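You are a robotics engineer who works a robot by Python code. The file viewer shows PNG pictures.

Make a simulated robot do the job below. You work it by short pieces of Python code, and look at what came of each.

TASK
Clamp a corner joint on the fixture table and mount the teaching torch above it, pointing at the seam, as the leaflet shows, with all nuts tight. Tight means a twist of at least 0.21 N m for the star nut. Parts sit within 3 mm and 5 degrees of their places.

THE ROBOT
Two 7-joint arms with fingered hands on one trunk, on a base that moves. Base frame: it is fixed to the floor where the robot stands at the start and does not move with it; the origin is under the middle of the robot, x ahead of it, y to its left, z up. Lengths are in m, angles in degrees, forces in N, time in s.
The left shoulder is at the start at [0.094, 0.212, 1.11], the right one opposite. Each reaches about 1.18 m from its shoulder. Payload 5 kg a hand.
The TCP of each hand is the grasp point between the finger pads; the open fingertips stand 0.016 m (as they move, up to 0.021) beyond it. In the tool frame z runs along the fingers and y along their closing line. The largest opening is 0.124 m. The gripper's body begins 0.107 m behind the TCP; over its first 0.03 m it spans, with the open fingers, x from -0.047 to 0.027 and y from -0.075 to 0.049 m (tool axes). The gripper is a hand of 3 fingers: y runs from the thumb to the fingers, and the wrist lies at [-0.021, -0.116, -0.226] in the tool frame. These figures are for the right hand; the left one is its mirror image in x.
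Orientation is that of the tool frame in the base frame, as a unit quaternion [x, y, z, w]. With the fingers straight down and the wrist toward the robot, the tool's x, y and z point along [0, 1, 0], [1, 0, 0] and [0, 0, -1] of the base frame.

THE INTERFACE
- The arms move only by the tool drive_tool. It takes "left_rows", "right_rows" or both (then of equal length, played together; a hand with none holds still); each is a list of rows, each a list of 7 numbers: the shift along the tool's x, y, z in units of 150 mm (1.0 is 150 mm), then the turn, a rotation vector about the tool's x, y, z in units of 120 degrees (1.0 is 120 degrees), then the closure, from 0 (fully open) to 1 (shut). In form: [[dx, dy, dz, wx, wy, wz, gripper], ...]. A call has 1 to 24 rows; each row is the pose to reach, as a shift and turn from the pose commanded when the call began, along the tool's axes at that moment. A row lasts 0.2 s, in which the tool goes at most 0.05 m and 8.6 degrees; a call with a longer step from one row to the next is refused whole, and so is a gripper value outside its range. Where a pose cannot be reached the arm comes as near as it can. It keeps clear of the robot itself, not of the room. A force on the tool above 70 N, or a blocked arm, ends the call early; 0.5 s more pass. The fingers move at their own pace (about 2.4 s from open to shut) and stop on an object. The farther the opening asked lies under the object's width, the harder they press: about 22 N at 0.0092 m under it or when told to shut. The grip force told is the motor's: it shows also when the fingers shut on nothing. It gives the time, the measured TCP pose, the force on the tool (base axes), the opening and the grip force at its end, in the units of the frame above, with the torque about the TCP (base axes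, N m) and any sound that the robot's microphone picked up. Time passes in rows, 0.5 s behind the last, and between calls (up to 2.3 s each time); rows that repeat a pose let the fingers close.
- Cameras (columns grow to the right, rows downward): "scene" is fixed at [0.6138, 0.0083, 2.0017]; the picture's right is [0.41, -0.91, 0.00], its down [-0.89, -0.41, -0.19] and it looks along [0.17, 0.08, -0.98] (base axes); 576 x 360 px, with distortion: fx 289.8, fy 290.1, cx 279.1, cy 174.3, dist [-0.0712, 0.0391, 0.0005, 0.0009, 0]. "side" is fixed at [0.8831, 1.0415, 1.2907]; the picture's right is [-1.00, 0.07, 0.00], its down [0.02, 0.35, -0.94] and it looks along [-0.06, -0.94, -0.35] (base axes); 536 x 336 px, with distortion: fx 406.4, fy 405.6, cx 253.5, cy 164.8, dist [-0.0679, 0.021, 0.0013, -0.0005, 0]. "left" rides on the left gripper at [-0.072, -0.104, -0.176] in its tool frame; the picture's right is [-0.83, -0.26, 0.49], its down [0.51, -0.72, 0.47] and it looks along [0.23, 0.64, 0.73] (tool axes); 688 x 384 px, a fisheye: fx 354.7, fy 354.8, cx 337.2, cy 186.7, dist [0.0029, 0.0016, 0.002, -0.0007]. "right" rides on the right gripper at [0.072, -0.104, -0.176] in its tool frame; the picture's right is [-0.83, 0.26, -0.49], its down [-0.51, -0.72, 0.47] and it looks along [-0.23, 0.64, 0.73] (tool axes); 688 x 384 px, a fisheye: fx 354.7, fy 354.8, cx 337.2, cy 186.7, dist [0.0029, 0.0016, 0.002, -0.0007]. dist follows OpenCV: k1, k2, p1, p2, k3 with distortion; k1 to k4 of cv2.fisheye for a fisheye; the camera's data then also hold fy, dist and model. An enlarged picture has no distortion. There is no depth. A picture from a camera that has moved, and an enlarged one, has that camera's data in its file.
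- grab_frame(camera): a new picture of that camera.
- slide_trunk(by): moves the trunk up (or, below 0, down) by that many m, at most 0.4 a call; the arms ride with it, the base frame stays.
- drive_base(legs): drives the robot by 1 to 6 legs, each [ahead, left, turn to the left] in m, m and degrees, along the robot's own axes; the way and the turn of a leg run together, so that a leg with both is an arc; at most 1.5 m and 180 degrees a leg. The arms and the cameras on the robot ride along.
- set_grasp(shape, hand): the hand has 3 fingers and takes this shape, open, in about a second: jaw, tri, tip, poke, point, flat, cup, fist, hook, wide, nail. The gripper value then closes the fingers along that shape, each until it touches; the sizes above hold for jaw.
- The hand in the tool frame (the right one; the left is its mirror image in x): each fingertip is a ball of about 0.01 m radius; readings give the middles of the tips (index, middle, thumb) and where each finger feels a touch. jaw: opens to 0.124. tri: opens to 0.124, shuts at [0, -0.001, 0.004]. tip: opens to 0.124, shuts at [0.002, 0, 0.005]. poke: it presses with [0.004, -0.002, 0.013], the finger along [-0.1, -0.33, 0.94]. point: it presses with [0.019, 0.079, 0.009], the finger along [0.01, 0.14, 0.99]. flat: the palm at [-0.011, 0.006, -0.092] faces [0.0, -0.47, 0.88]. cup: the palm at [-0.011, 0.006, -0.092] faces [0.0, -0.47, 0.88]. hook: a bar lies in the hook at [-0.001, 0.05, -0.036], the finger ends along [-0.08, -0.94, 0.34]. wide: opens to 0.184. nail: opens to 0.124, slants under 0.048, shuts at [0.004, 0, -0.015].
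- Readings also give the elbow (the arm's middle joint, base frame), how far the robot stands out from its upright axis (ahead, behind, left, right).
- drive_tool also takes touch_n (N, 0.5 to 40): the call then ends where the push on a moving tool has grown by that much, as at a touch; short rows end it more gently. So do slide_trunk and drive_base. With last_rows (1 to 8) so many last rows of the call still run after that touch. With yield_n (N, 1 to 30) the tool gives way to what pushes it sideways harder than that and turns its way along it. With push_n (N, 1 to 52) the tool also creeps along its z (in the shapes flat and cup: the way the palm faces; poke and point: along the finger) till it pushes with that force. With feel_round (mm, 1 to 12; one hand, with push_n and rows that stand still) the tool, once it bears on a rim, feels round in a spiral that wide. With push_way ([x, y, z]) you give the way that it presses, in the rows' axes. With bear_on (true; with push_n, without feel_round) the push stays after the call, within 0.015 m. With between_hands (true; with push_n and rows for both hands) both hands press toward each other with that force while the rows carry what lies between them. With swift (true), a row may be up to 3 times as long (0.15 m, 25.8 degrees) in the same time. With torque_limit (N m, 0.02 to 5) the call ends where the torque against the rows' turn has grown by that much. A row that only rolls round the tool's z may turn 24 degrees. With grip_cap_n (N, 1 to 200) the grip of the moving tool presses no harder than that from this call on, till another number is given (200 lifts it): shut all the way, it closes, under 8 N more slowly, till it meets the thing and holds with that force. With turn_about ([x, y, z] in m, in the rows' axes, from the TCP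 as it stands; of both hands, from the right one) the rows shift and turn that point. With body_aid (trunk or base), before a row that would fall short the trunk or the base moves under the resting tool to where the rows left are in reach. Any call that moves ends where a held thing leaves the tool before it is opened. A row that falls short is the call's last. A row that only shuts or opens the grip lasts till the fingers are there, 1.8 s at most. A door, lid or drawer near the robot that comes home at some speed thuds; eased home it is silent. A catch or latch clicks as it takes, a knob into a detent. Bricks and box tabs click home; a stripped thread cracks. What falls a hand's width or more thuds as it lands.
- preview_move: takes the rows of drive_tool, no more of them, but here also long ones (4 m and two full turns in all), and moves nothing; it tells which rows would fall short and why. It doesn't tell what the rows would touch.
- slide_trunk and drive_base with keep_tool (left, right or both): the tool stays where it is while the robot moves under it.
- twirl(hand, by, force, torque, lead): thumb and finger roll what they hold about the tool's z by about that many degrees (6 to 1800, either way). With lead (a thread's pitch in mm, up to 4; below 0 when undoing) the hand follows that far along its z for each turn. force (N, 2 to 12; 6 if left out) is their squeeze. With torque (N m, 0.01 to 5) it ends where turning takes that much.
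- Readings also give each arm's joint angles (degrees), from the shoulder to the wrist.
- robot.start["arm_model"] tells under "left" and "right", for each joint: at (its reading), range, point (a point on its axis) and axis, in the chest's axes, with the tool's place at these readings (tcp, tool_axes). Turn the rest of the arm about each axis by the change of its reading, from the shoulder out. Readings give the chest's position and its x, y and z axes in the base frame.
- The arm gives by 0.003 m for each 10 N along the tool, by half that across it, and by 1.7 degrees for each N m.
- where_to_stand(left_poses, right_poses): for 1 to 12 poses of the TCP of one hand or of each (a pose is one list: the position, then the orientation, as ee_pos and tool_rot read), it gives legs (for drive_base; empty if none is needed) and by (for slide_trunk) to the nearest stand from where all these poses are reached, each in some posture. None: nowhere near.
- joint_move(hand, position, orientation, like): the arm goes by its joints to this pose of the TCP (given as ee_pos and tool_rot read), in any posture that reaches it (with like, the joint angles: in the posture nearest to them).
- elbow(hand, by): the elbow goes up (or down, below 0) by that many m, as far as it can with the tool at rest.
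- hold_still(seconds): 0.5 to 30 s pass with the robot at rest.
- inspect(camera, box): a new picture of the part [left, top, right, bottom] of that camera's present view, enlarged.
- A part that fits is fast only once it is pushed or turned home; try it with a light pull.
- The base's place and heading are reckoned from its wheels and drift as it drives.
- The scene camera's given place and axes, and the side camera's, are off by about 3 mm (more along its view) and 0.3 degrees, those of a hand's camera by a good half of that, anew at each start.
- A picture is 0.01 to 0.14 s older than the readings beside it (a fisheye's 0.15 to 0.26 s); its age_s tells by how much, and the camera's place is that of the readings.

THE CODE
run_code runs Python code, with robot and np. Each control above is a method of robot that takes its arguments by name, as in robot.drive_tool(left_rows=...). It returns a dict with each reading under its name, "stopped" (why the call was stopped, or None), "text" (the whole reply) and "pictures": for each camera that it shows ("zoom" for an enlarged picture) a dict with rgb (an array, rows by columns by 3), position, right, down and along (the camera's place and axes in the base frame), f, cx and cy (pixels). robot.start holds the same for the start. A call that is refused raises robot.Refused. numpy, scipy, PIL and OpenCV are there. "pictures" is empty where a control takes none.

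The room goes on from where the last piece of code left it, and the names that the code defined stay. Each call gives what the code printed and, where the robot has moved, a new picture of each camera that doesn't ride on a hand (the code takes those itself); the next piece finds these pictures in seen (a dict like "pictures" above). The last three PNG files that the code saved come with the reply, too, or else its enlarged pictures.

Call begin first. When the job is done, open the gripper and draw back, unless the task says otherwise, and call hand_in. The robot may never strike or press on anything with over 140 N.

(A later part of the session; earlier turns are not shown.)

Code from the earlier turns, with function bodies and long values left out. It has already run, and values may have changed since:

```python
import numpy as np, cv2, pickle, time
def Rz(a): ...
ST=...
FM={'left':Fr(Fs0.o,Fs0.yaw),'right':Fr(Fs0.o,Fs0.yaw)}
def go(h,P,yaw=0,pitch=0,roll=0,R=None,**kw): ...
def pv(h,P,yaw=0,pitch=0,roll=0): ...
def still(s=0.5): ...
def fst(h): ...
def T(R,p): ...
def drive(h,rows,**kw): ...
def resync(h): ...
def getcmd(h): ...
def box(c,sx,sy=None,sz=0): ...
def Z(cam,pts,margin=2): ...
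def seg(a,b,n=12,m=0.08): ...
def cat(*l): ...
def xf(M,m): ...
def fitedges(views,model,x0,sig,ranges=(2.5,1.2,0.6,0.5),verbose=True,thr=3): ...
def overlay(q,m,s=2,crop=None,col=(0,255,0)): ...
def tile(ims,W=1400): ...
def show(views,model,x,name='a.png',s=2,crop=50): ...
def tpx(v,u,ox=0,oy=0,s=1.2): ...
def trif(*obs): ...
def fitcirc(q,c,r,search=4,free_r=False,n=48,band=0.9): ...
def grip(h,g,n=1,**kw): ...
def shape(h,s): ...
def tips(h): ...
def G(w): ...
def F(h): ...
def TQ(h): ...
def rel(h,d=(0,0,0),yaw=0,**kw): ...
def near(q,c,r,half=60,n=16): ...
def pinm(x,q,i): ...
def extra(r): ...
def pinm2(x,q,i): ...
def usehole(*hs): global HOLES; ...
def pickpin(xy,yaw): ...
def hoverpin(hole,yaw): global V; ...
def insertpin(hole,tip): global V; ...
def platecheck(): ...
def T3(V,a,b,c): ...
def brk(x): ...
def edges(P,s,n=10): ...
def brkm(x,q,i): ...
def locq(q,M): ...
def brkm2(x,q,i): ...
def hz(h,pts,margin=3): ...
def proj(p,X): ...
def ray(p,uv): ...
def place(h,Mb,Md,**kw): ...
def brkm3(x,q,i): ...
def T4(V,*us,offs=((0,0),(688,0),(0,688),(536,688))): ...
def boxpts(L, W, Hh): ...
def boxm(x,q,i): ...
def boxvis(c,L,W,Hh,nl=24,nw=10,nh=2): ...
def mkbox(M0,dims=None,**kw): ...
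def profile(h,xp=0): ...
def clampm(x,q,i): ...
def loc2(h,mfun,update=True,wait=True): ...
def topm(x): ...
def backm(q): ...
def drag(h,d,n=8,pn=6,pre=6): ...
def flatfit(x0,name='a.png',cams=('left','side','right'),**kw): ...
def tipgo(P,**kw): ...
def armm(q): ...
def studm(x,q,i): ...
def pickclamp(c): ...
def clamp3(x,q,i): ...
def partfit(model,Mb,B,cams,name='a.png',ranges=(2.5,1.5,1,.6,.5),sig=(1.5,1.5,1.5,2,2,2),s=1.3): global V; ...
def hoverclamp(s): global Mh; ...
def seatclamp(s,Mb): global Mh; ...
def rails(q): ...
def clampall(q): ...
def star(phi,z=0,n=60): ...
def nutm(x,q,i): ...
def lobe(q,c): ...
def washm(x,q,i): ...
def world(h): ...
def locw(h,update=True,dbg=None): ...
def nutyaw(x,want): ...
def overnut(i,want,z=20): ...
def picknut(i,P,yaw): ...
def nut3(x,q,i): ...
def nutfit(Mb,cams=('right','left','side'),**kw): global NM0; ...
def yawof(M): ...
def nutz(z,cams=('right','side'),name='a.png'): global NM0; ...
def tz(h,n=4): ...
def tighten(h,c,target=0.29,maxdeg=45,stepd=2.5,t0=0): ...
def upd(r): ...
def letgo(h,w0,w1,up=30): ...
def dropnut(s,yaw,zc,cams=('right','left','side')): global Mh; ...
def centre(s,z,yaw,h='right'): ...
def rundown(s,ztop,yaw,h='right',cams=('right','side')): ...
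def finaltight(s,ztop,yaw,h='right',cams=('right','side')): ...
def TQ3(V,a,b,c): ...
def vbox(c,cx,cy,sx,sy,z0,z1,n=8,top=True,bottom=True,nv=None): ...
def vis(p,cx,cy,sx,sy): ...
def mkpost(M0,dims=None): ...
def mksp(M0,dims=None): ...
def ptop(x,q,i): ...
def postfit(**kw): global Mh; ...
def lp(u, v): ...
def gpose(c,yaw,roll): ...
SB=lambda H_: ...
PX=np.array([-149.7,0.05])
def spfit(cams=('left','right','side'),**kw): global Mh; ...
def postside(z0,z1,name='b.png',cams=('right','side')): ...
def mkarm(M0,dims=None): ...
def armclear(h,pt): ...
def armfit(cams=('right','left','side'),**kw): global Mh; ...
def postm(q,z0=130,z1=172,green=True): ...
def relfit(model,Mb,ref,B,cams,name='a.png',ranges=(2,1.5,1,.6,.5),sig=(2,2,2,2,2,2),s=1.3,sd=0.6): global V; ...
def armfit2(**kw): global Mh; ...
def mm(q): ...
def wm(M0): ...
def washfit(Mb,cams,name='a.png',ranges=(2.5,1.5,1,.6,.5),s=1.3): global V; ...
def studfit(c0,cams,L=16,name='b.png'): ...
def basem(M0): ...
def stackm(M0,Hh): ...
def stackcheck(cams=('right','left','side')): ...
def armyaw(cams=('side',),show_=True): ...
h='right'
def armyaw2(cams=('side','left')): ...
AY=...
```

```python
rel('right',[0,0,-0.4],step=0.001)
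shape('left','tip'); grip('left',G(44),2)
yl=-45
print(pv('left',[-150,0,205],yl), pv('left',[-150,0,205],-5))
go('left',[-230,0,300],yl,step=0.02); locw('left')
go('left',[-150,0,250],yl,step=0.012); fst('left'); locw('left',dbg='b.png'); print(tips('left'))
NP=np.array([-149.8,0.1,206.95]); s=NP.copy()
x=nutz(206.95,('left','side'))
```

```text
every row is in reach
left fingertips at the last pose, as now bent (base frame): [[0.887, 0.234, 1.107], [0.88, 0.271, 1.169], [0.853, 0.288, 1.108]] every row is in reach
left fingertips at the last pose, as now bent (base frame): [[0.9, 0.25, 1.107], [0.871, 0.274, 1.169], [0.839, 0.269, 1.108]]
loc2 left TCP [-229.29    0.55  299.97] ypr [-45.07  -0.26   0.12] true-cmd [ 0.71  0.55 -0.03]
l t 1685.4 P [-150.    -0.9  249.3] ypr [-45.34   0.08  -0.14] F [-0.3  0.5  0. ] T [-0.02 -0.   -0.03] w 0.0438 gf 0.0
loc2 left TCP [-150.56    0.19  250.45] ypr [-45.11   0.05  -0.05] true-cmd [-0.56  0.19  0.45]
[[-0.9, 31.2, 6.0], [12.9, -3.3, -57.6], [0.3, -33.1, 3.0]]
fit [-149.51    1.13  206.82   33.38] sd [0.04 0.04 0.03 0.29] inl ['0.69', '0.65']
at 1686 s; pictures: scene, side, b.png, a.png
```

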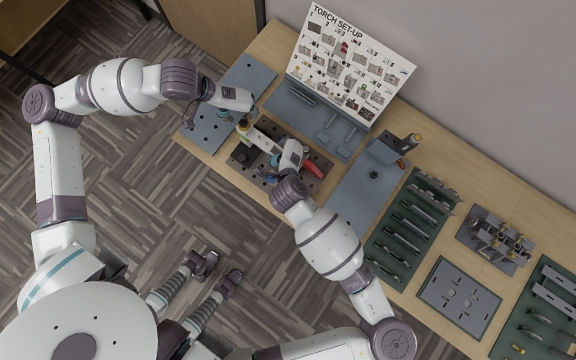

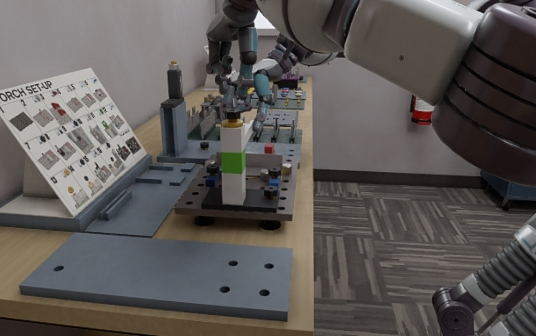

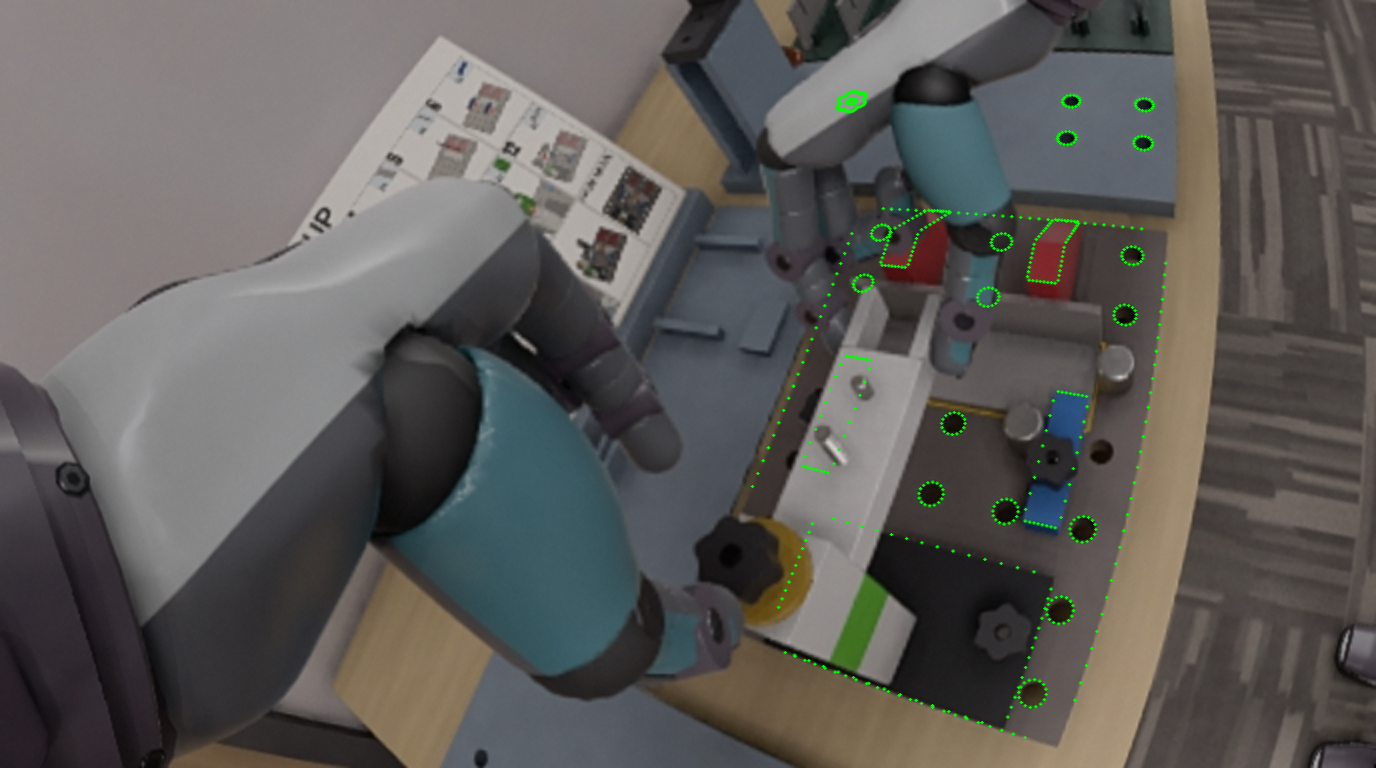

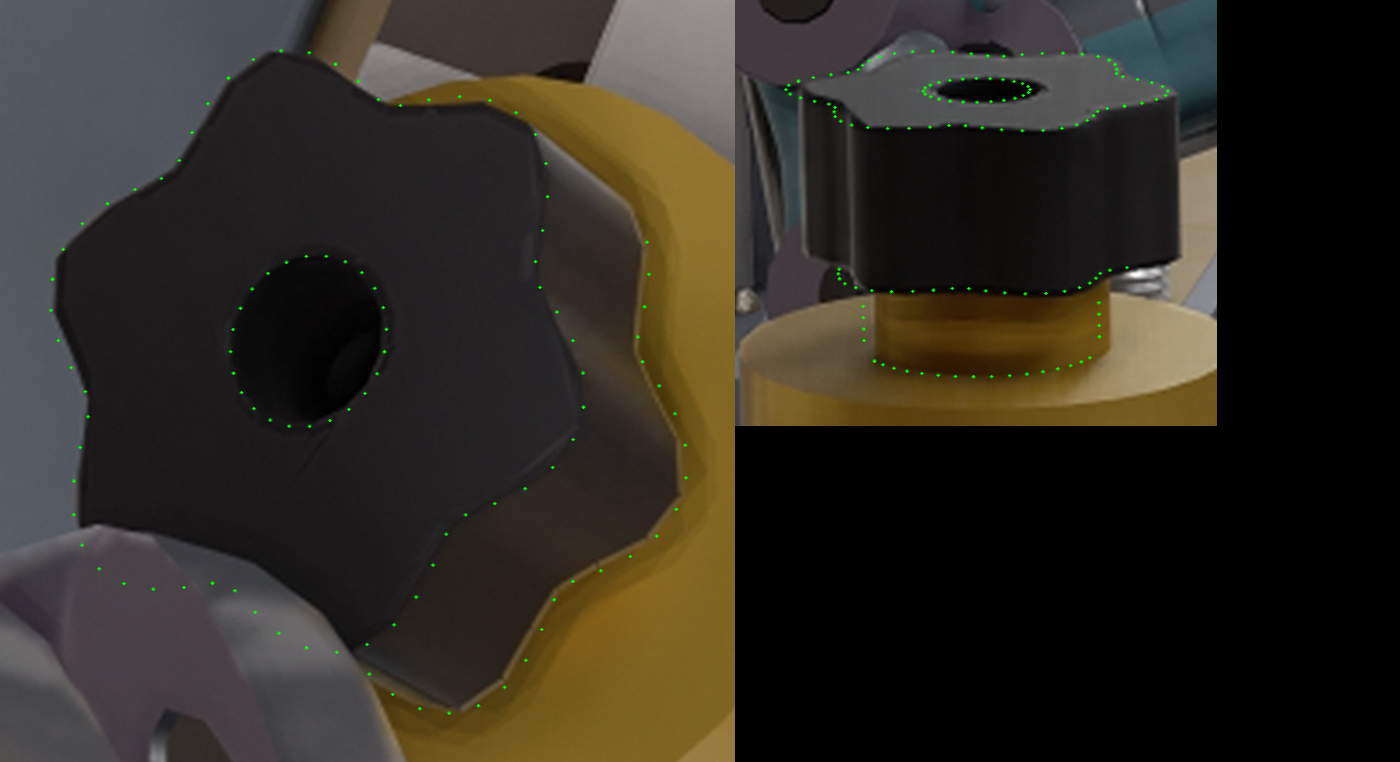

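```python
sl=np.array([-149.5,1.0,206.9]); L='left'
go(L,[sl[0],sl[1],222],yl,step=0.005,touch_n=3); centre(sl,204.9,yl,L); t0=tz(L,6); print('zero',t0); fst(L)
grip(L,1,4,grip_cap_n=200); still(); fst(L); print(ST.get('left_touch'))
def turn(h,c,d,astep=1):
    M=getcmd(h); Mn=T(np.eye(3),[c[0],c[1],0])@T(Rz(d),[0,0,0])@T(np.eye(3),[-c[0],-c[1],0])@M
    return go(h,Mn[:3,3],R=Mn[:3,:3],astep=astep)
def Fm(h): return np.round(np.array(ST[h+'_mean force'])@FM[h].R,1)
tot=0
for d in (2.5,2.5,2.5,2.5,5,5,10):
    r=turn(L,sl,d); tot+=d; t=tz(L,3)-t0; print(tot,round(t,3),Fm(L),'right',Fm('right'),extra(r).get('sound',''))
    if r['stopped'] or abs(t)>0.45: break
x=nutz(207,('side','left')); AY=armyaw()
```

```text
loc2 left TCP [-149.71    1.49  205.05] ypr [-45.09   0.11  -0.01] true-cmd [-0.07 -0.5   0.15]
zero -0.0016666666666666663
l t 1693.5 P [-149.6    2.3  203.3] ypr [-44.87   0.25   0.04] F [-0.3  0.4  0.2] T [ 0.   -0.01  0.01] w 0.0438 gf 0.1
l t 1695.9 P [-149.9    2.3  203. ] ypr [-44.61   0.14   0.08] F [-1.2 -0.5  0.6] T [-0.01  0.01  0.1 ] w 0.0254 gf 22.1
[[-0.0027, 0.0148, 0.0054], None, [0.0013, -0.0177, 0.0036]]
2.5 0.075 [-0.9  0.2 -1.9] right [ 0.3 -0.8  0.3] 
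5.0 -0.015 [-2.  -0.4 -2. ] right [ 0.9 -0.3 -0.1] 
7.5 -0.155 [-0.7 -1.2 -2.4] right [-0.2 -0.1 -0.1] 
10.0 -0.228 [ 0.2 -1.9 -0.5] right [0.1 1.  0.2] 
15.0 -0.222 [-2.   0.9 -1.7] right [0.8 0.7 0.4] 
20.0 -0.235 [-2.   1.3 -0.4] right [ 0.1  0.3 -0.1] 
30.0 -0.195 [-2.2  1.3 -0.1] right [ 0.1  0.5 -0.4] 
fit [-149.86    0.09  206.92   53.69] sd [0.29 0.07 0.07 0.59] inl ['0.78', '0.00']
fit [-0.48  0.37  0.  ] sd [0.03 0.03 0.06] inl ['0.89']
at 1716 s; pictures: scene, side, a.png, c.png
```

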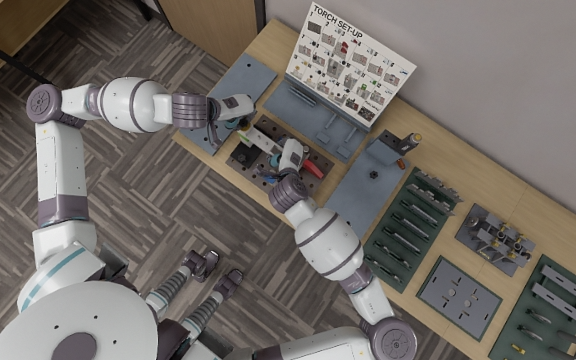

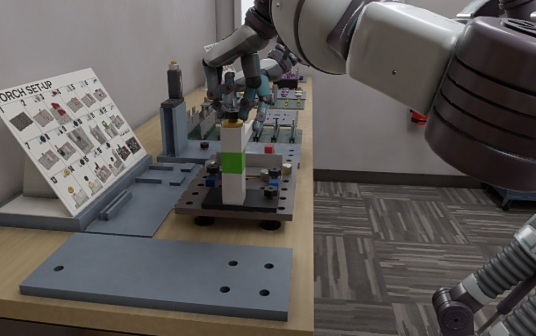

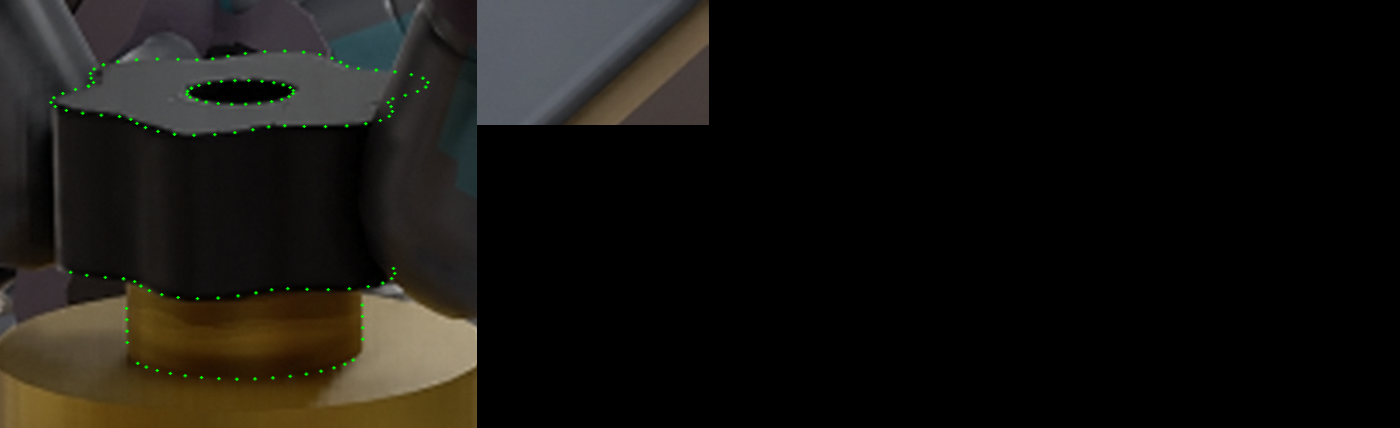

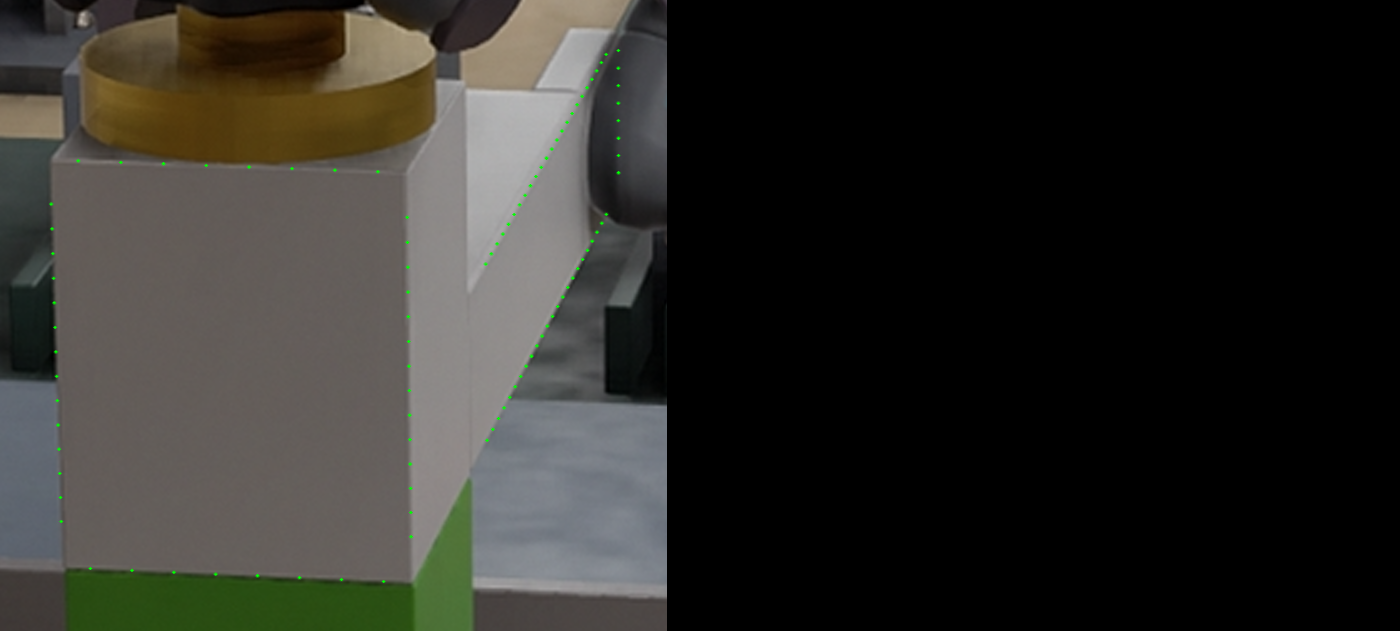

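```python
def regrip(h,c,yaw,z):
    drive(h,[[0,0,0,0,0,0,G(w)] for w in (26,30,35,40,44)]); still(); resync(h)
    go(h,getcmd(h)[:3,3],yaw,astep=6); locw(h); centre(c,z,yaw,h); t0=tz(h,3)
    grip(h,1,4,grip_cap_n=200); still(); return t0
print(pv(L,[-150,0,205],-65))
for n in range(2):
    t0=regrip(L,sl,-65,205.0); tot=0
    for d in (10,10,10,10,10):
        r=turn(L,sl,d,astep=2); tot+=d; t=tz(L,3)-t0; print(n,tot,round(t,3),Fm(L),'right',Fm('right'),extra(r).get('sound',''))
        if r['stopped'] or abs(t)>0.45 or (tot>=20 and abs(t)<0.04): break
    x=nutz(207,('side',)); AY=armyaw()
    if abs(t)<0.04 or r['stopped']: break
```

```text
every row is in reach
left fingertips at the last pose, as now bent (base frame): [[0.876, 0.24, 1.106], [0.885, 0.266, 1.182], [0.866, 0.283, 1.108]]
loc2 left TCP [-149.93    1.85  205.62] ypr [-65.    -0.03   0.27] true-cmd [-0.66 -0.29  0.86]
loc2 left TCP [-149.21    2.71  204.56] ypr [-64.97  -0.04   0.26] true-cmd [ 0.08  0.73 -0.44]
0 10 -0.123 [ 0.1 -0.9  0.3] right [-1.3  1.   0. ] 
0 20 -0.067 [-1.9  0.4  0.7] right [-0.6  1.1 -0.1] 
0 30 -0.083 [-0.4 -1.6  0.1] right [-0.9  0.8  0.6] 
0 40 -0.037 [-1.8 -3.5  0.2] right [-0.8  1.1  0. ] 
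fit [-149.82    0.03  206.89   29.41] sd [0.29 0.08 0.07 0.99] inl ['0.73']
fit [-0.67  0.34 -0.04] sd [0.03 0.03 0.05] inl ['0.86']
at 1739 s; pictures: scene, side, a.png, c.png
```

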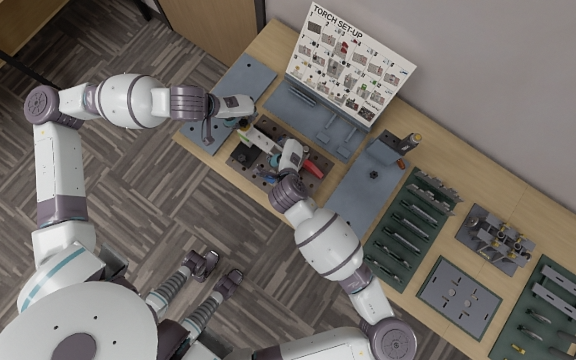

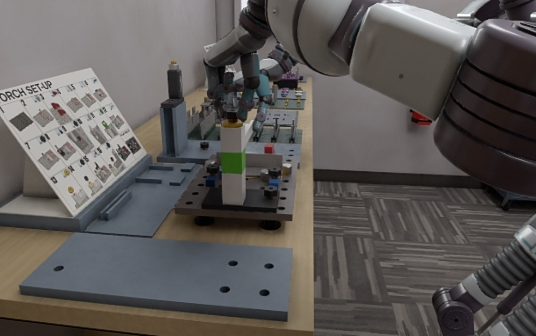

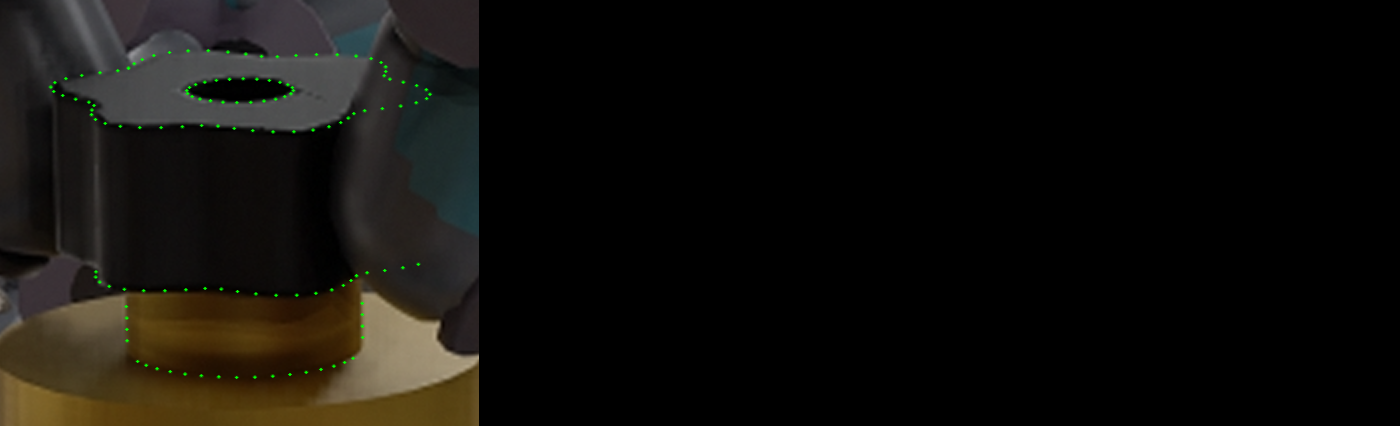

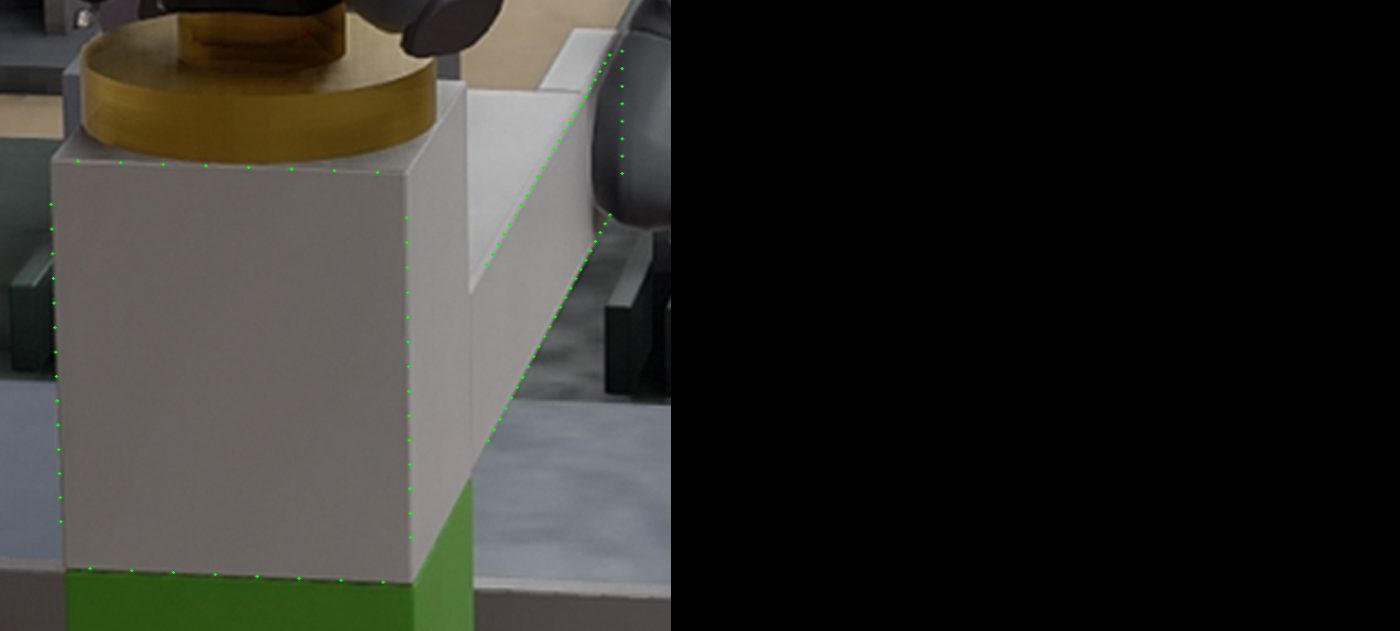

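```python
r=turn(L,sl,10,astep=2); print(tz(L,3)-t0)
for k in range(6):
    r=rel('right',[0,0.6,0],step=0.001); still(2); print(k,Fm('right'),Fm(L)); AY=armyaw()
    if abs(Fm('right')[1])>6 or AY>-0.05: break
```

```text
-0.06666666666666665
0 [ 0.4  0.2 -0.2] [-1.  -1.4  0.1]
fit [-0.55  0.34 -0.06] sd [0.03 0.03 0.06] inl ['0.88']
1 [-0.8 -0.6 -0.2] [-0.7 -0.9  0.2]
fit [-0.39  0.38  0.05] sd [0.03 0.03 0.06] inl ['0.86']
2 [ 0.1 -2.1 -0.1] [-1.  -0.7  0. ]
fit [-0.01  0.41  0.05] sd [0.02 0.03 0.05] inl ['0.88']
at 1749 s; pictures: scene, side, c.png
```

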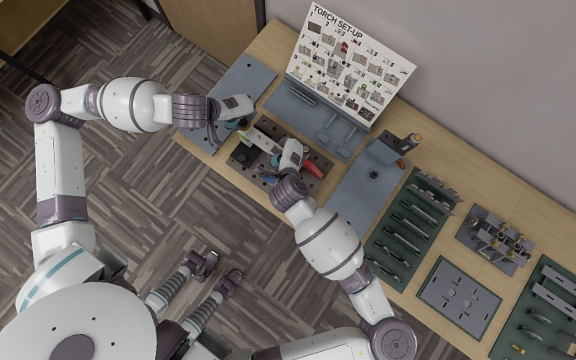

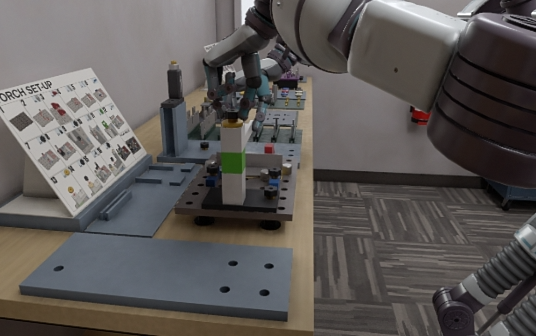

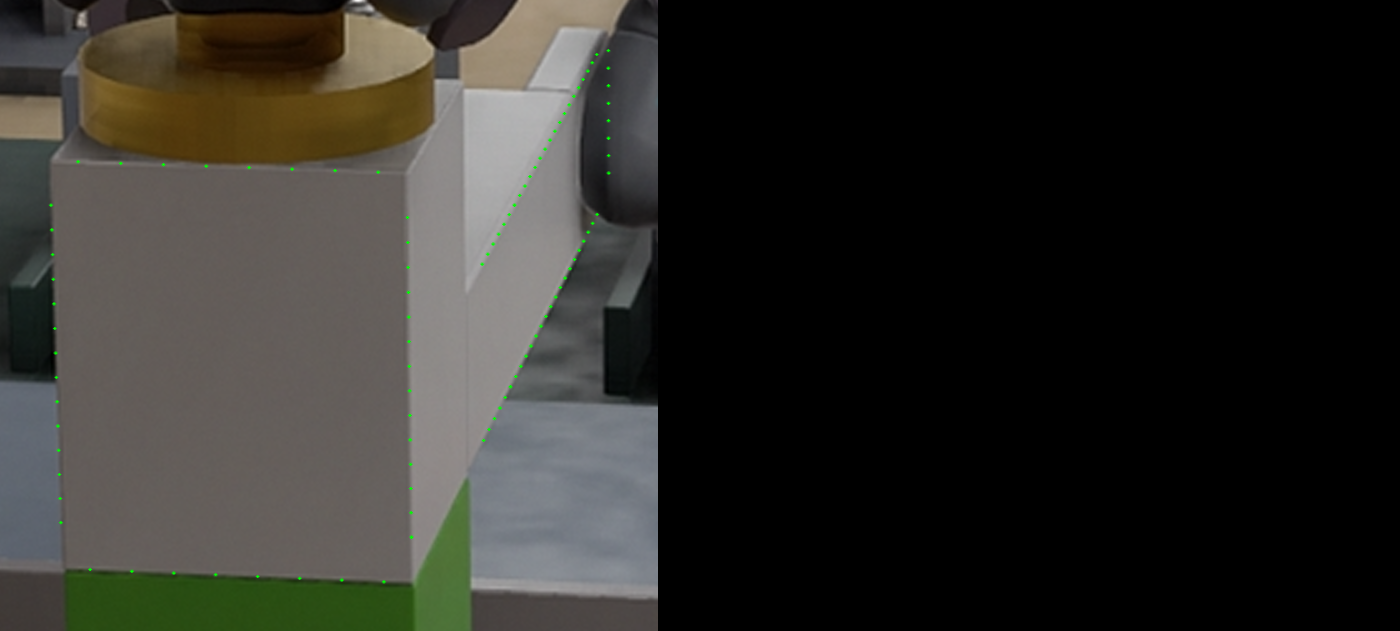

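```python
t0=regrip(L,sl,-65,205.0); tot=0; print(Fm('right'))
for d in (10,10,10,10,10):
    r=turn(L,sl,d,astep=2); tot+=d; t=tz(L,3)-t0; print(tot,round(t,3),Fm(L),'right',Fm('right'),extra(r).get('sound',''))
    if r['stopped'] or abs(t)>0.45: break
x=nutz(207,('side',)); AY=armyaw()
```

```text
loc2 left TCP [-150.21    0.77  204.42] ypr [-64.57  -0.04   0.21] true-cmd [-0.72  0.1  -0.14]
loc2 left TCP [-149.08    1.32  205.3 ] ypr [-65.08  -0.02  -0.22] true-cmd [ 0.22 -0.66  0.3 ]
[-0.2 -1.9 -0.2]
10 -0.09 [-1.4  0.3  0.2] right [ 0.2 -0.9  0.2] 
20 -0.103 [-3.9  2.1 -0.5] right [ 0.4 -1.2  0. ] 
30 -0.087 [-5.  -0.5  0.1] right [ 0.7 -0.   0.3] 
40 -0.093 [-4.6 -1.4 -0.1] right [ 1.1 -0.1 -0. ] 
50 -0.05 [-5.6 -1.8  0. ] right [ 1.4 -0.  -0.1] 
fit [-149.82    0.03  207.11   26.21] sd [0.29 0.07 0.07 0.66] inl ['0.73']
fit [-0.    0.57  0.06] sd [0.02 0.03 0.06] inl ['0.90']
at 1775 s; pictures: scene, side, a.png, c.png
```

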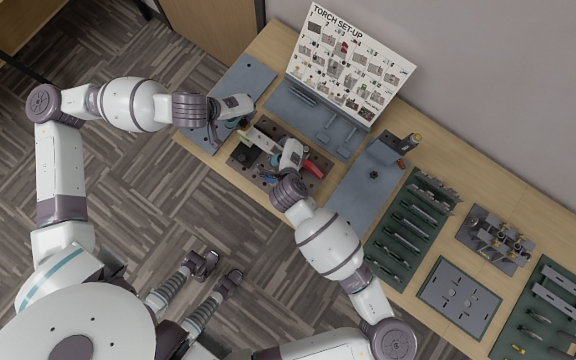

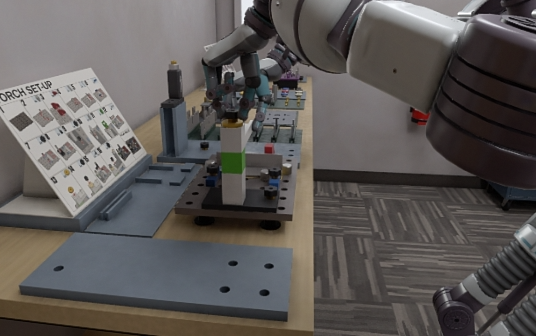

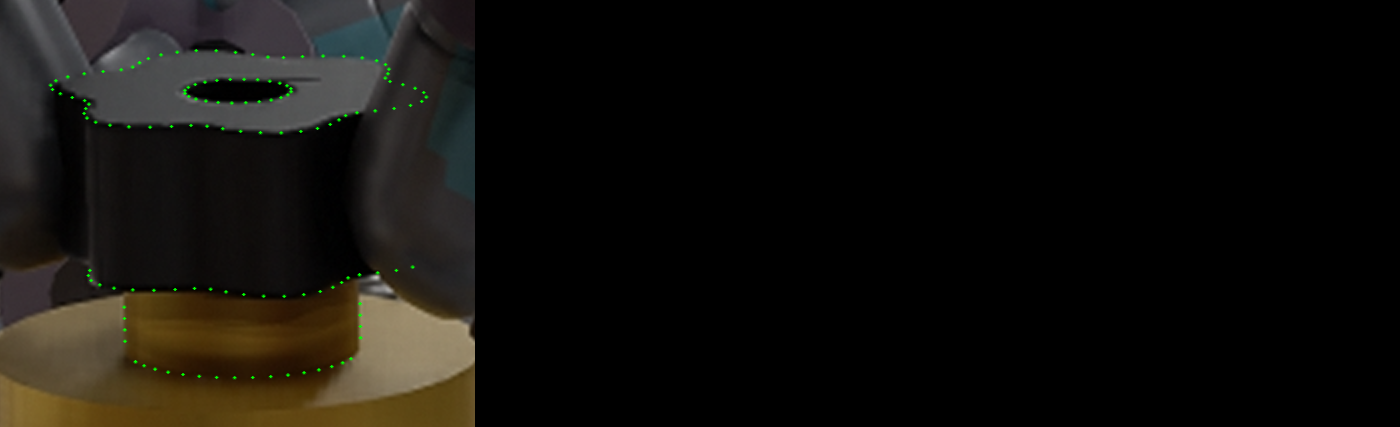

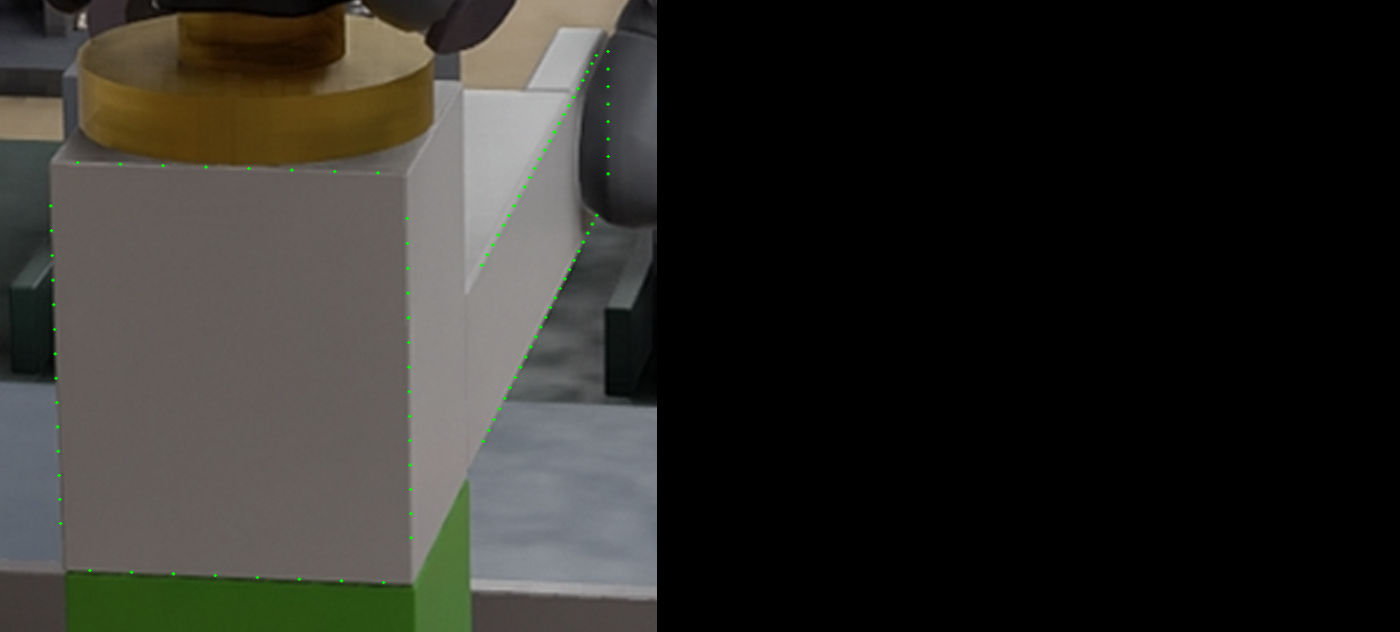

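```python
sl=np.array([-149.7,0.5,206.9])
def stroke(h,c,steps,t0,target,other='right',yawf=None):
    tot=0
    for d in steps:
        r=turn(h,c,-d,astep=2); tot+=d; t=tz(h,3)-t0; f=Fm(h)
        print(tot,round(t,3),f,other,Fm(other),extra(r).get('sound',''))
        if r['stopped'] or t>target: break
        if np.hypot(*f[:2])>2.5: rel(h,[f[0]*0.15,f[1]*0.15,0],step=0.001)
    return t
for n in range(2):
    t0=regrip(L,sl,-15,205.0); t=stroke(L,sl,[10]*5,t0,0.24); x=nutz(207,('side',)); AY=armyaw()
    if t>0.24: break
```

```text
loc2 left TCP [-149.38    3.32  204.82] ypr [-14.74   0.08   0.23] true-cmd [2.19 0.41 0.37]
loc2 left TCP [-150.55    0.99  205.02] ypr [-14.68  -0.15  -0.09] true-cmd [-0.23 -0.3   0.02]
10 -0.03 [-1.   1.1 -0.3] right [-0.5 -0.6  0.2] 
20 0.087 [-1.1  1.7  0. ] right [-0.  -1.1  0. ] 
30 0.087 [-1.7  3.  -0.3] right [ 0.7 -0.9 -0. ] 
40 0.083 [-1.6  2.9 -0.4] right [ 0.5 -1.3  0. ] 
50 0.117 [-0.7  2.3 -0.3] right [ 0.1 -1.6  0.1] 
fit [-149.72   -0.53  206.91   33.49] sd [0.29 0.1  0.08 0.68] inl ['0.45']
fit [0.03 0.54 0.05] sd [0.03 0.04 0.05] inl ['0.86']
loc2 left TCP [-150.45    2.91  205.17] ypr [-15.16   0.08  -0.12] true-cmd [-0.24  0.14  0.71]
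loc2 left TCP [-149.96    1.28  204.66] ypr [-15.14   0.27  -0.13] true-cmd [ 0.36 -0.01 -0.34]
10 0.107 [-1.3  2.   0. ] right [ 0.2 -0.8 -0.2] 
20 0.143 [-0.2 -0.6  0.4] right [ 0.1 -0.6 -0.1] 
30 0.173 [-0.2 -0.1  0.2] right [-0.4 -0.9  0. ] 
40 0.187 [-1.7  1.9  0.2] right [ 1.7 -1.7  0. ] 
50 0.23 [-0.5 -0.6  0.4] right [ 0.8 -1.3 -0.1] 
fit [-149.73   -0.33  206.73   47.77] sd [0.29 0.08 0.08 0.62] inl ['0.58']
fit [-0.09  0.54  0.  ] sd [0.03 0.04 0.05] inl ['0.84']
at 1826 s; pictures: scene, side, a.png, c.png
```

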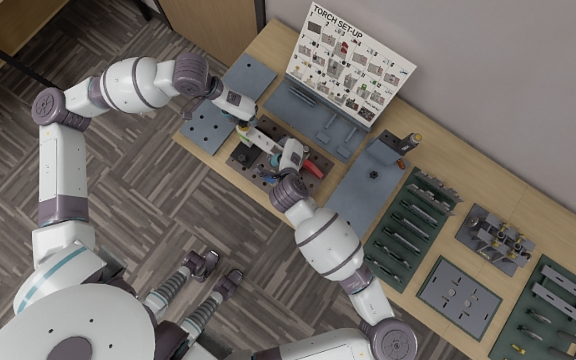

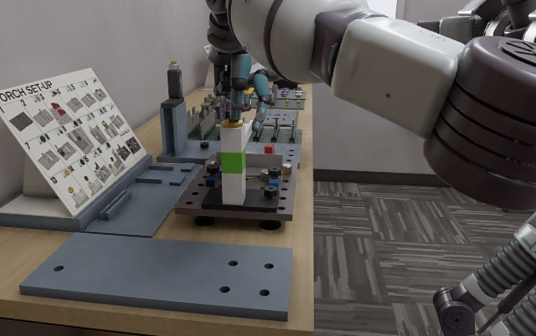

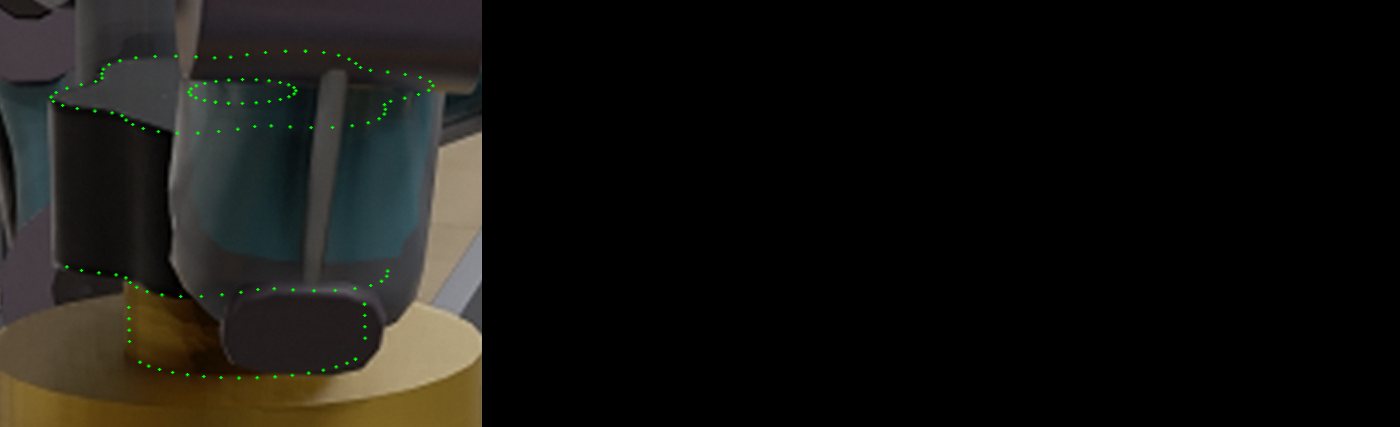

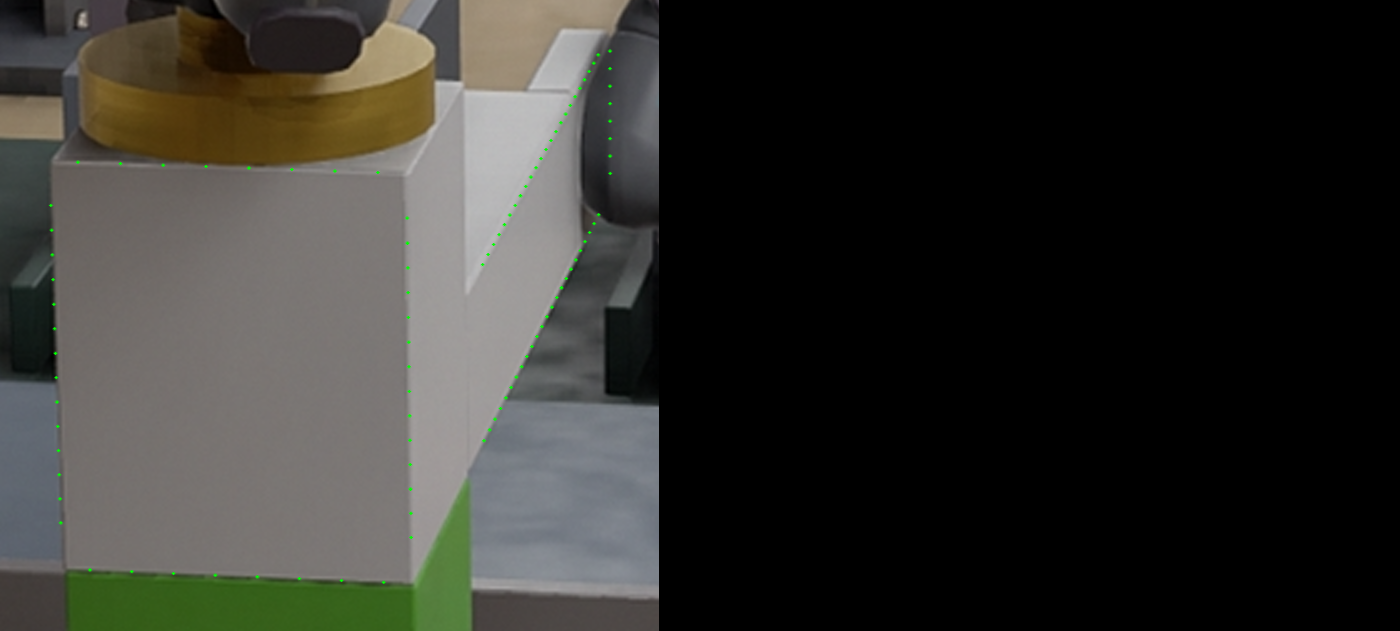

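```python
t0=regrip(L,sl,-15,205.0); t=stroke(L,sl,[5]*10,t0,0.335)
print([round(tz(L,4)-t0,3) for k in range(4)])
x=nutz(206.8,('side',)); AY=armyaw()
```

```text
loc2 left TCP [-149.28    2.26  205.29] ypr [-14.6   -0.04  -0.33] true-cmd [-0.56 -0.2  -0.26]
loc2 left TCP [-150.89    0.15  204.92] ypr [-15.11  -0.25  -0.  ] true-cmd [-0.57 -1.14 -0.08]
5 0.16 [-2.2  1.3  0.1] right [ 0.9 -1.3  0.2] 
10 0.227 [-3.5  0.4 -0.1] right [ 1.8 -1.6  0.1] 
15 0.247 [-1.   3.   0.4] right [ 1.1 -1.3  0.1] 
20 0.27 [-1.7  1.4  0.5] right [ 0.9 -2.3  0.2] 
25 0.273 [-0.6  0.2  0.4] right [ 0.7 -2.3 -0.4] 
30 0.293 [-2.   2.1 -0.1] right [ 1.4 -1.8 -0.1] 
35 0.267 [-0.7  0.5 -0.2] right [ 0.9 -1.9  0.3] 
40 0.22 [ 2.7 -2.7 -0.2] right [-0.6 -1.7  0. ] 
45 0.373 [ 0.8 -1.  -0.6] right [ 0.5 -2.  -0. ] 
[0.374, 0.367, 0.367, 0.357]
fit [-149.72   -0.01  206.77   12.35] sd [0.29 0.1  0.07 0.96] inl ['0.51']
fit [-0.12  0.57 -0.03] sd [0.03 0.04 0.06] inl ['0.85']
at 1870 s; pictures: scene, side, a.png, c.png
```

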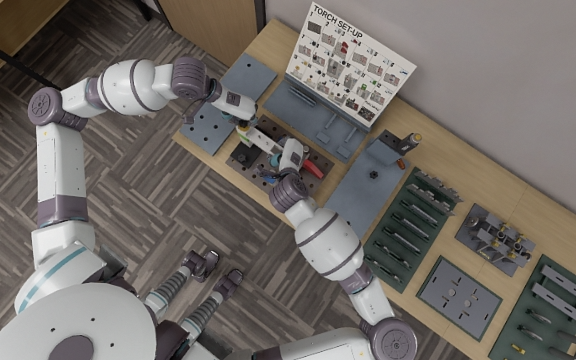

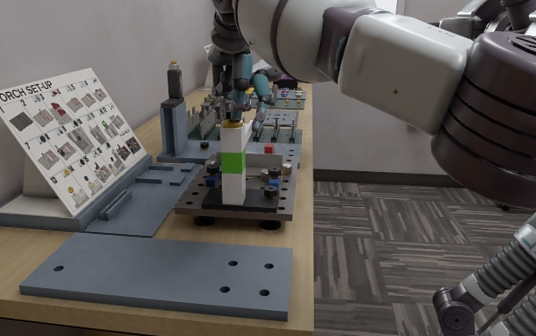

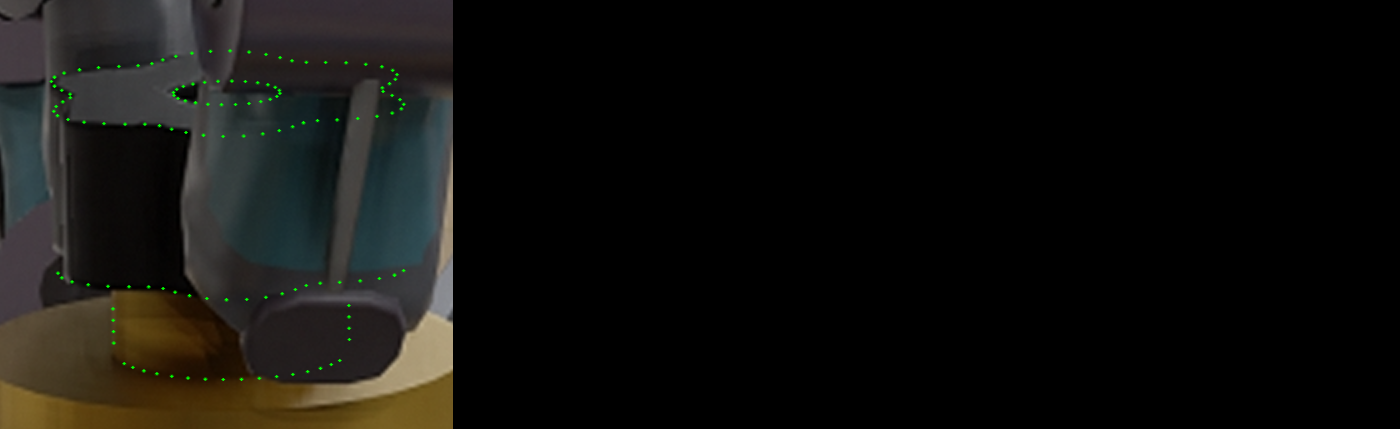

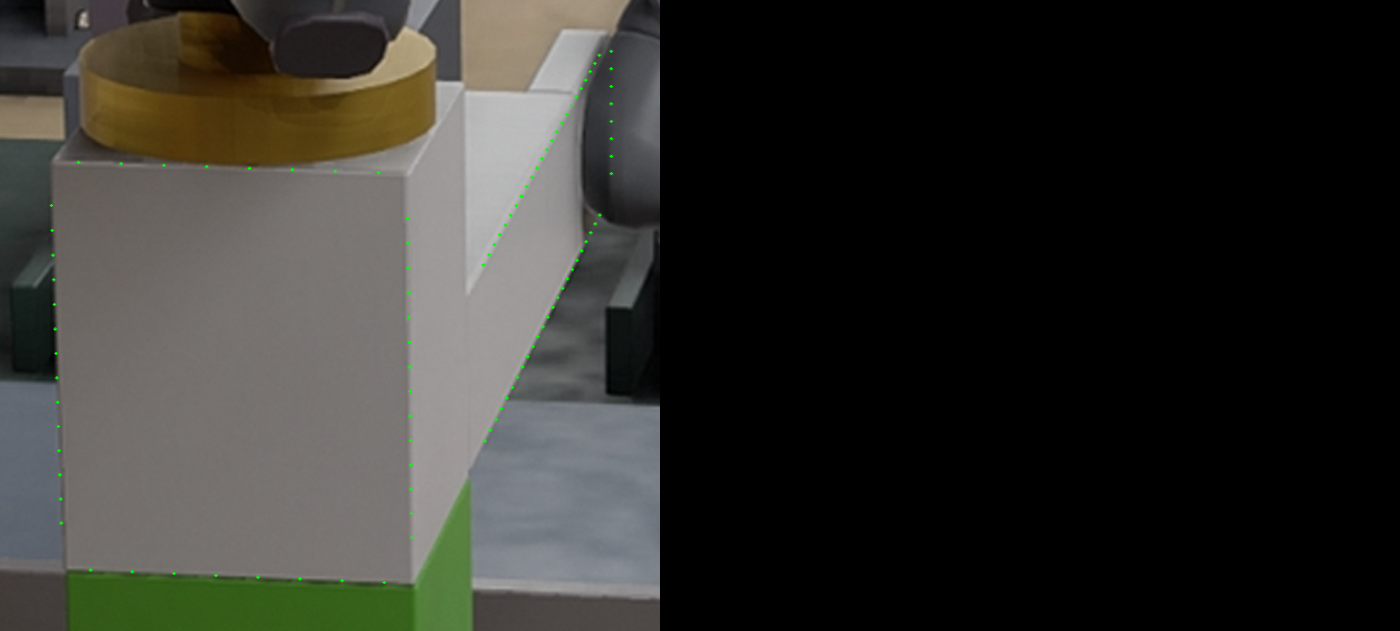

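```python
letgo(L,25,44); print(Fm('right')); AY=armyaw()
rel(L,[-30,0,30],step=0.012); go(L,[-400,60,300],-20,0,-30,step=0.025); locw(L)
h='right'; drive(h,[[0,0,0,0,0,0,G(w)] for w in (32,36,40,44,48,52,58)]); still(); resync(h)
r=rel(h,[15,0,30],step=0.005,touch_n=3); rel(h,[20,0,50],step=0.015); go(h,[100,-20,290],12,step=0.025); locw(h); locw(L)
AY=armyaw(); ARMP=T(np.eye(3),[PX[0],PX[1],127.2]); ARMP=stackcheck()
```

```text
Traceback (most recent call last):
  File "code178", line 1, in <module>
    letgo(L,25,44); print(Fm('right')); AY=armyaw()
                          ~~^^^^^^^^^
  File "code172", line 7, in Fm
    def Fm(h): return np.round(np.array(ST[h+'_mean force'])@FM[h].R,1)
                                        ~~^^^^^^^^^^^^^^^^^
KeyError: 'right_mean force'
at 1874 s; pictures: scene, side
```

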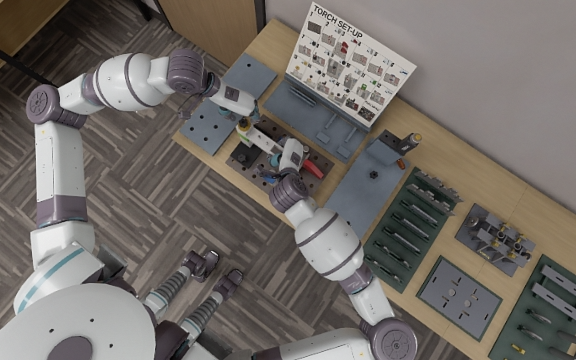

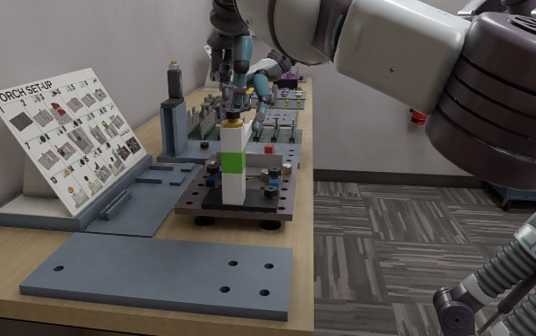

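```python
still(); print(Fm('right')); AY=armyaw()
rel(L,[-30,0,30],step=0.012); go(L,[-400,60,300],-20,0,-30,step=0.025); locw(L)
h='right'; drive(h,[[0,0,0,0,0,0,G(w)] for w in (32,36,40,44,48,52,58)]); still(); resync(h)
r=rel(h,[15,0,30],step=0.005,touch_n=3); rel(h,[20,0,50],step=0.015); go(h,[100,-20,290],12,step=0.025); locw(h); locw(L)
AY=armyaw(); ARMP=T(np.eye(3),[PX[0],PX[1],127.2]); ARMP=stackcheck()
```

```text
[ 0.6 -0.6  0.3]
fit [0.   0.57 0.03] sd [0.03 0.04 0.05] inl ['0.82']
loc2 left TCP [-401.29   57.49  299.85] ypr [-19.85  -0.31 -30.17] true-cmd [-1.29 -2.51 -0.15]
loc2 right TCP [100.93 -20.06 290.67] ypr [11.97  0.06  0.14] true-cmd [ 0.93 -0.06  0.67]
loc2 left TCP [-401.17   57.01  300.25] ypr [-19.88  -0.24 -30.1 ] true-cmd [ 0.12 -0.48  0.4 ]
fit [-0.04  0.63  0.03] sd [0.03 0.05 0.06] inl ['0.89']
fit [-149.48    0.53   -0.23   -0.01    0.01    0.09] sd [0.06 0.03 0.05 0.05 0.07 0.04] inl ['0.66', '0.35', '0.89']
fit [-149.23    0.4    12.12    0.03    0.24   -0.78] sd [0.06 0.03 0.06 0.05 0.11 0.06] inl ['0.82', '0.38', '0.86']
fit [-149.51    0.26   81.61   -0.01    0.21    0.21] sd [0.07 0.04 0.06 0.09 0.15 0.06] inl ['0.28', '0.60', '0.88']
fit [-148.69    0.4   127.16   -0.34   -0.55   -0.08] sd [0.05 0.04 0.04 0.06 0.04 0.02] inl ['0.67', '0.51', '0.38']
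at 1889 s; pictures: scene, side, c.png, a.png
```

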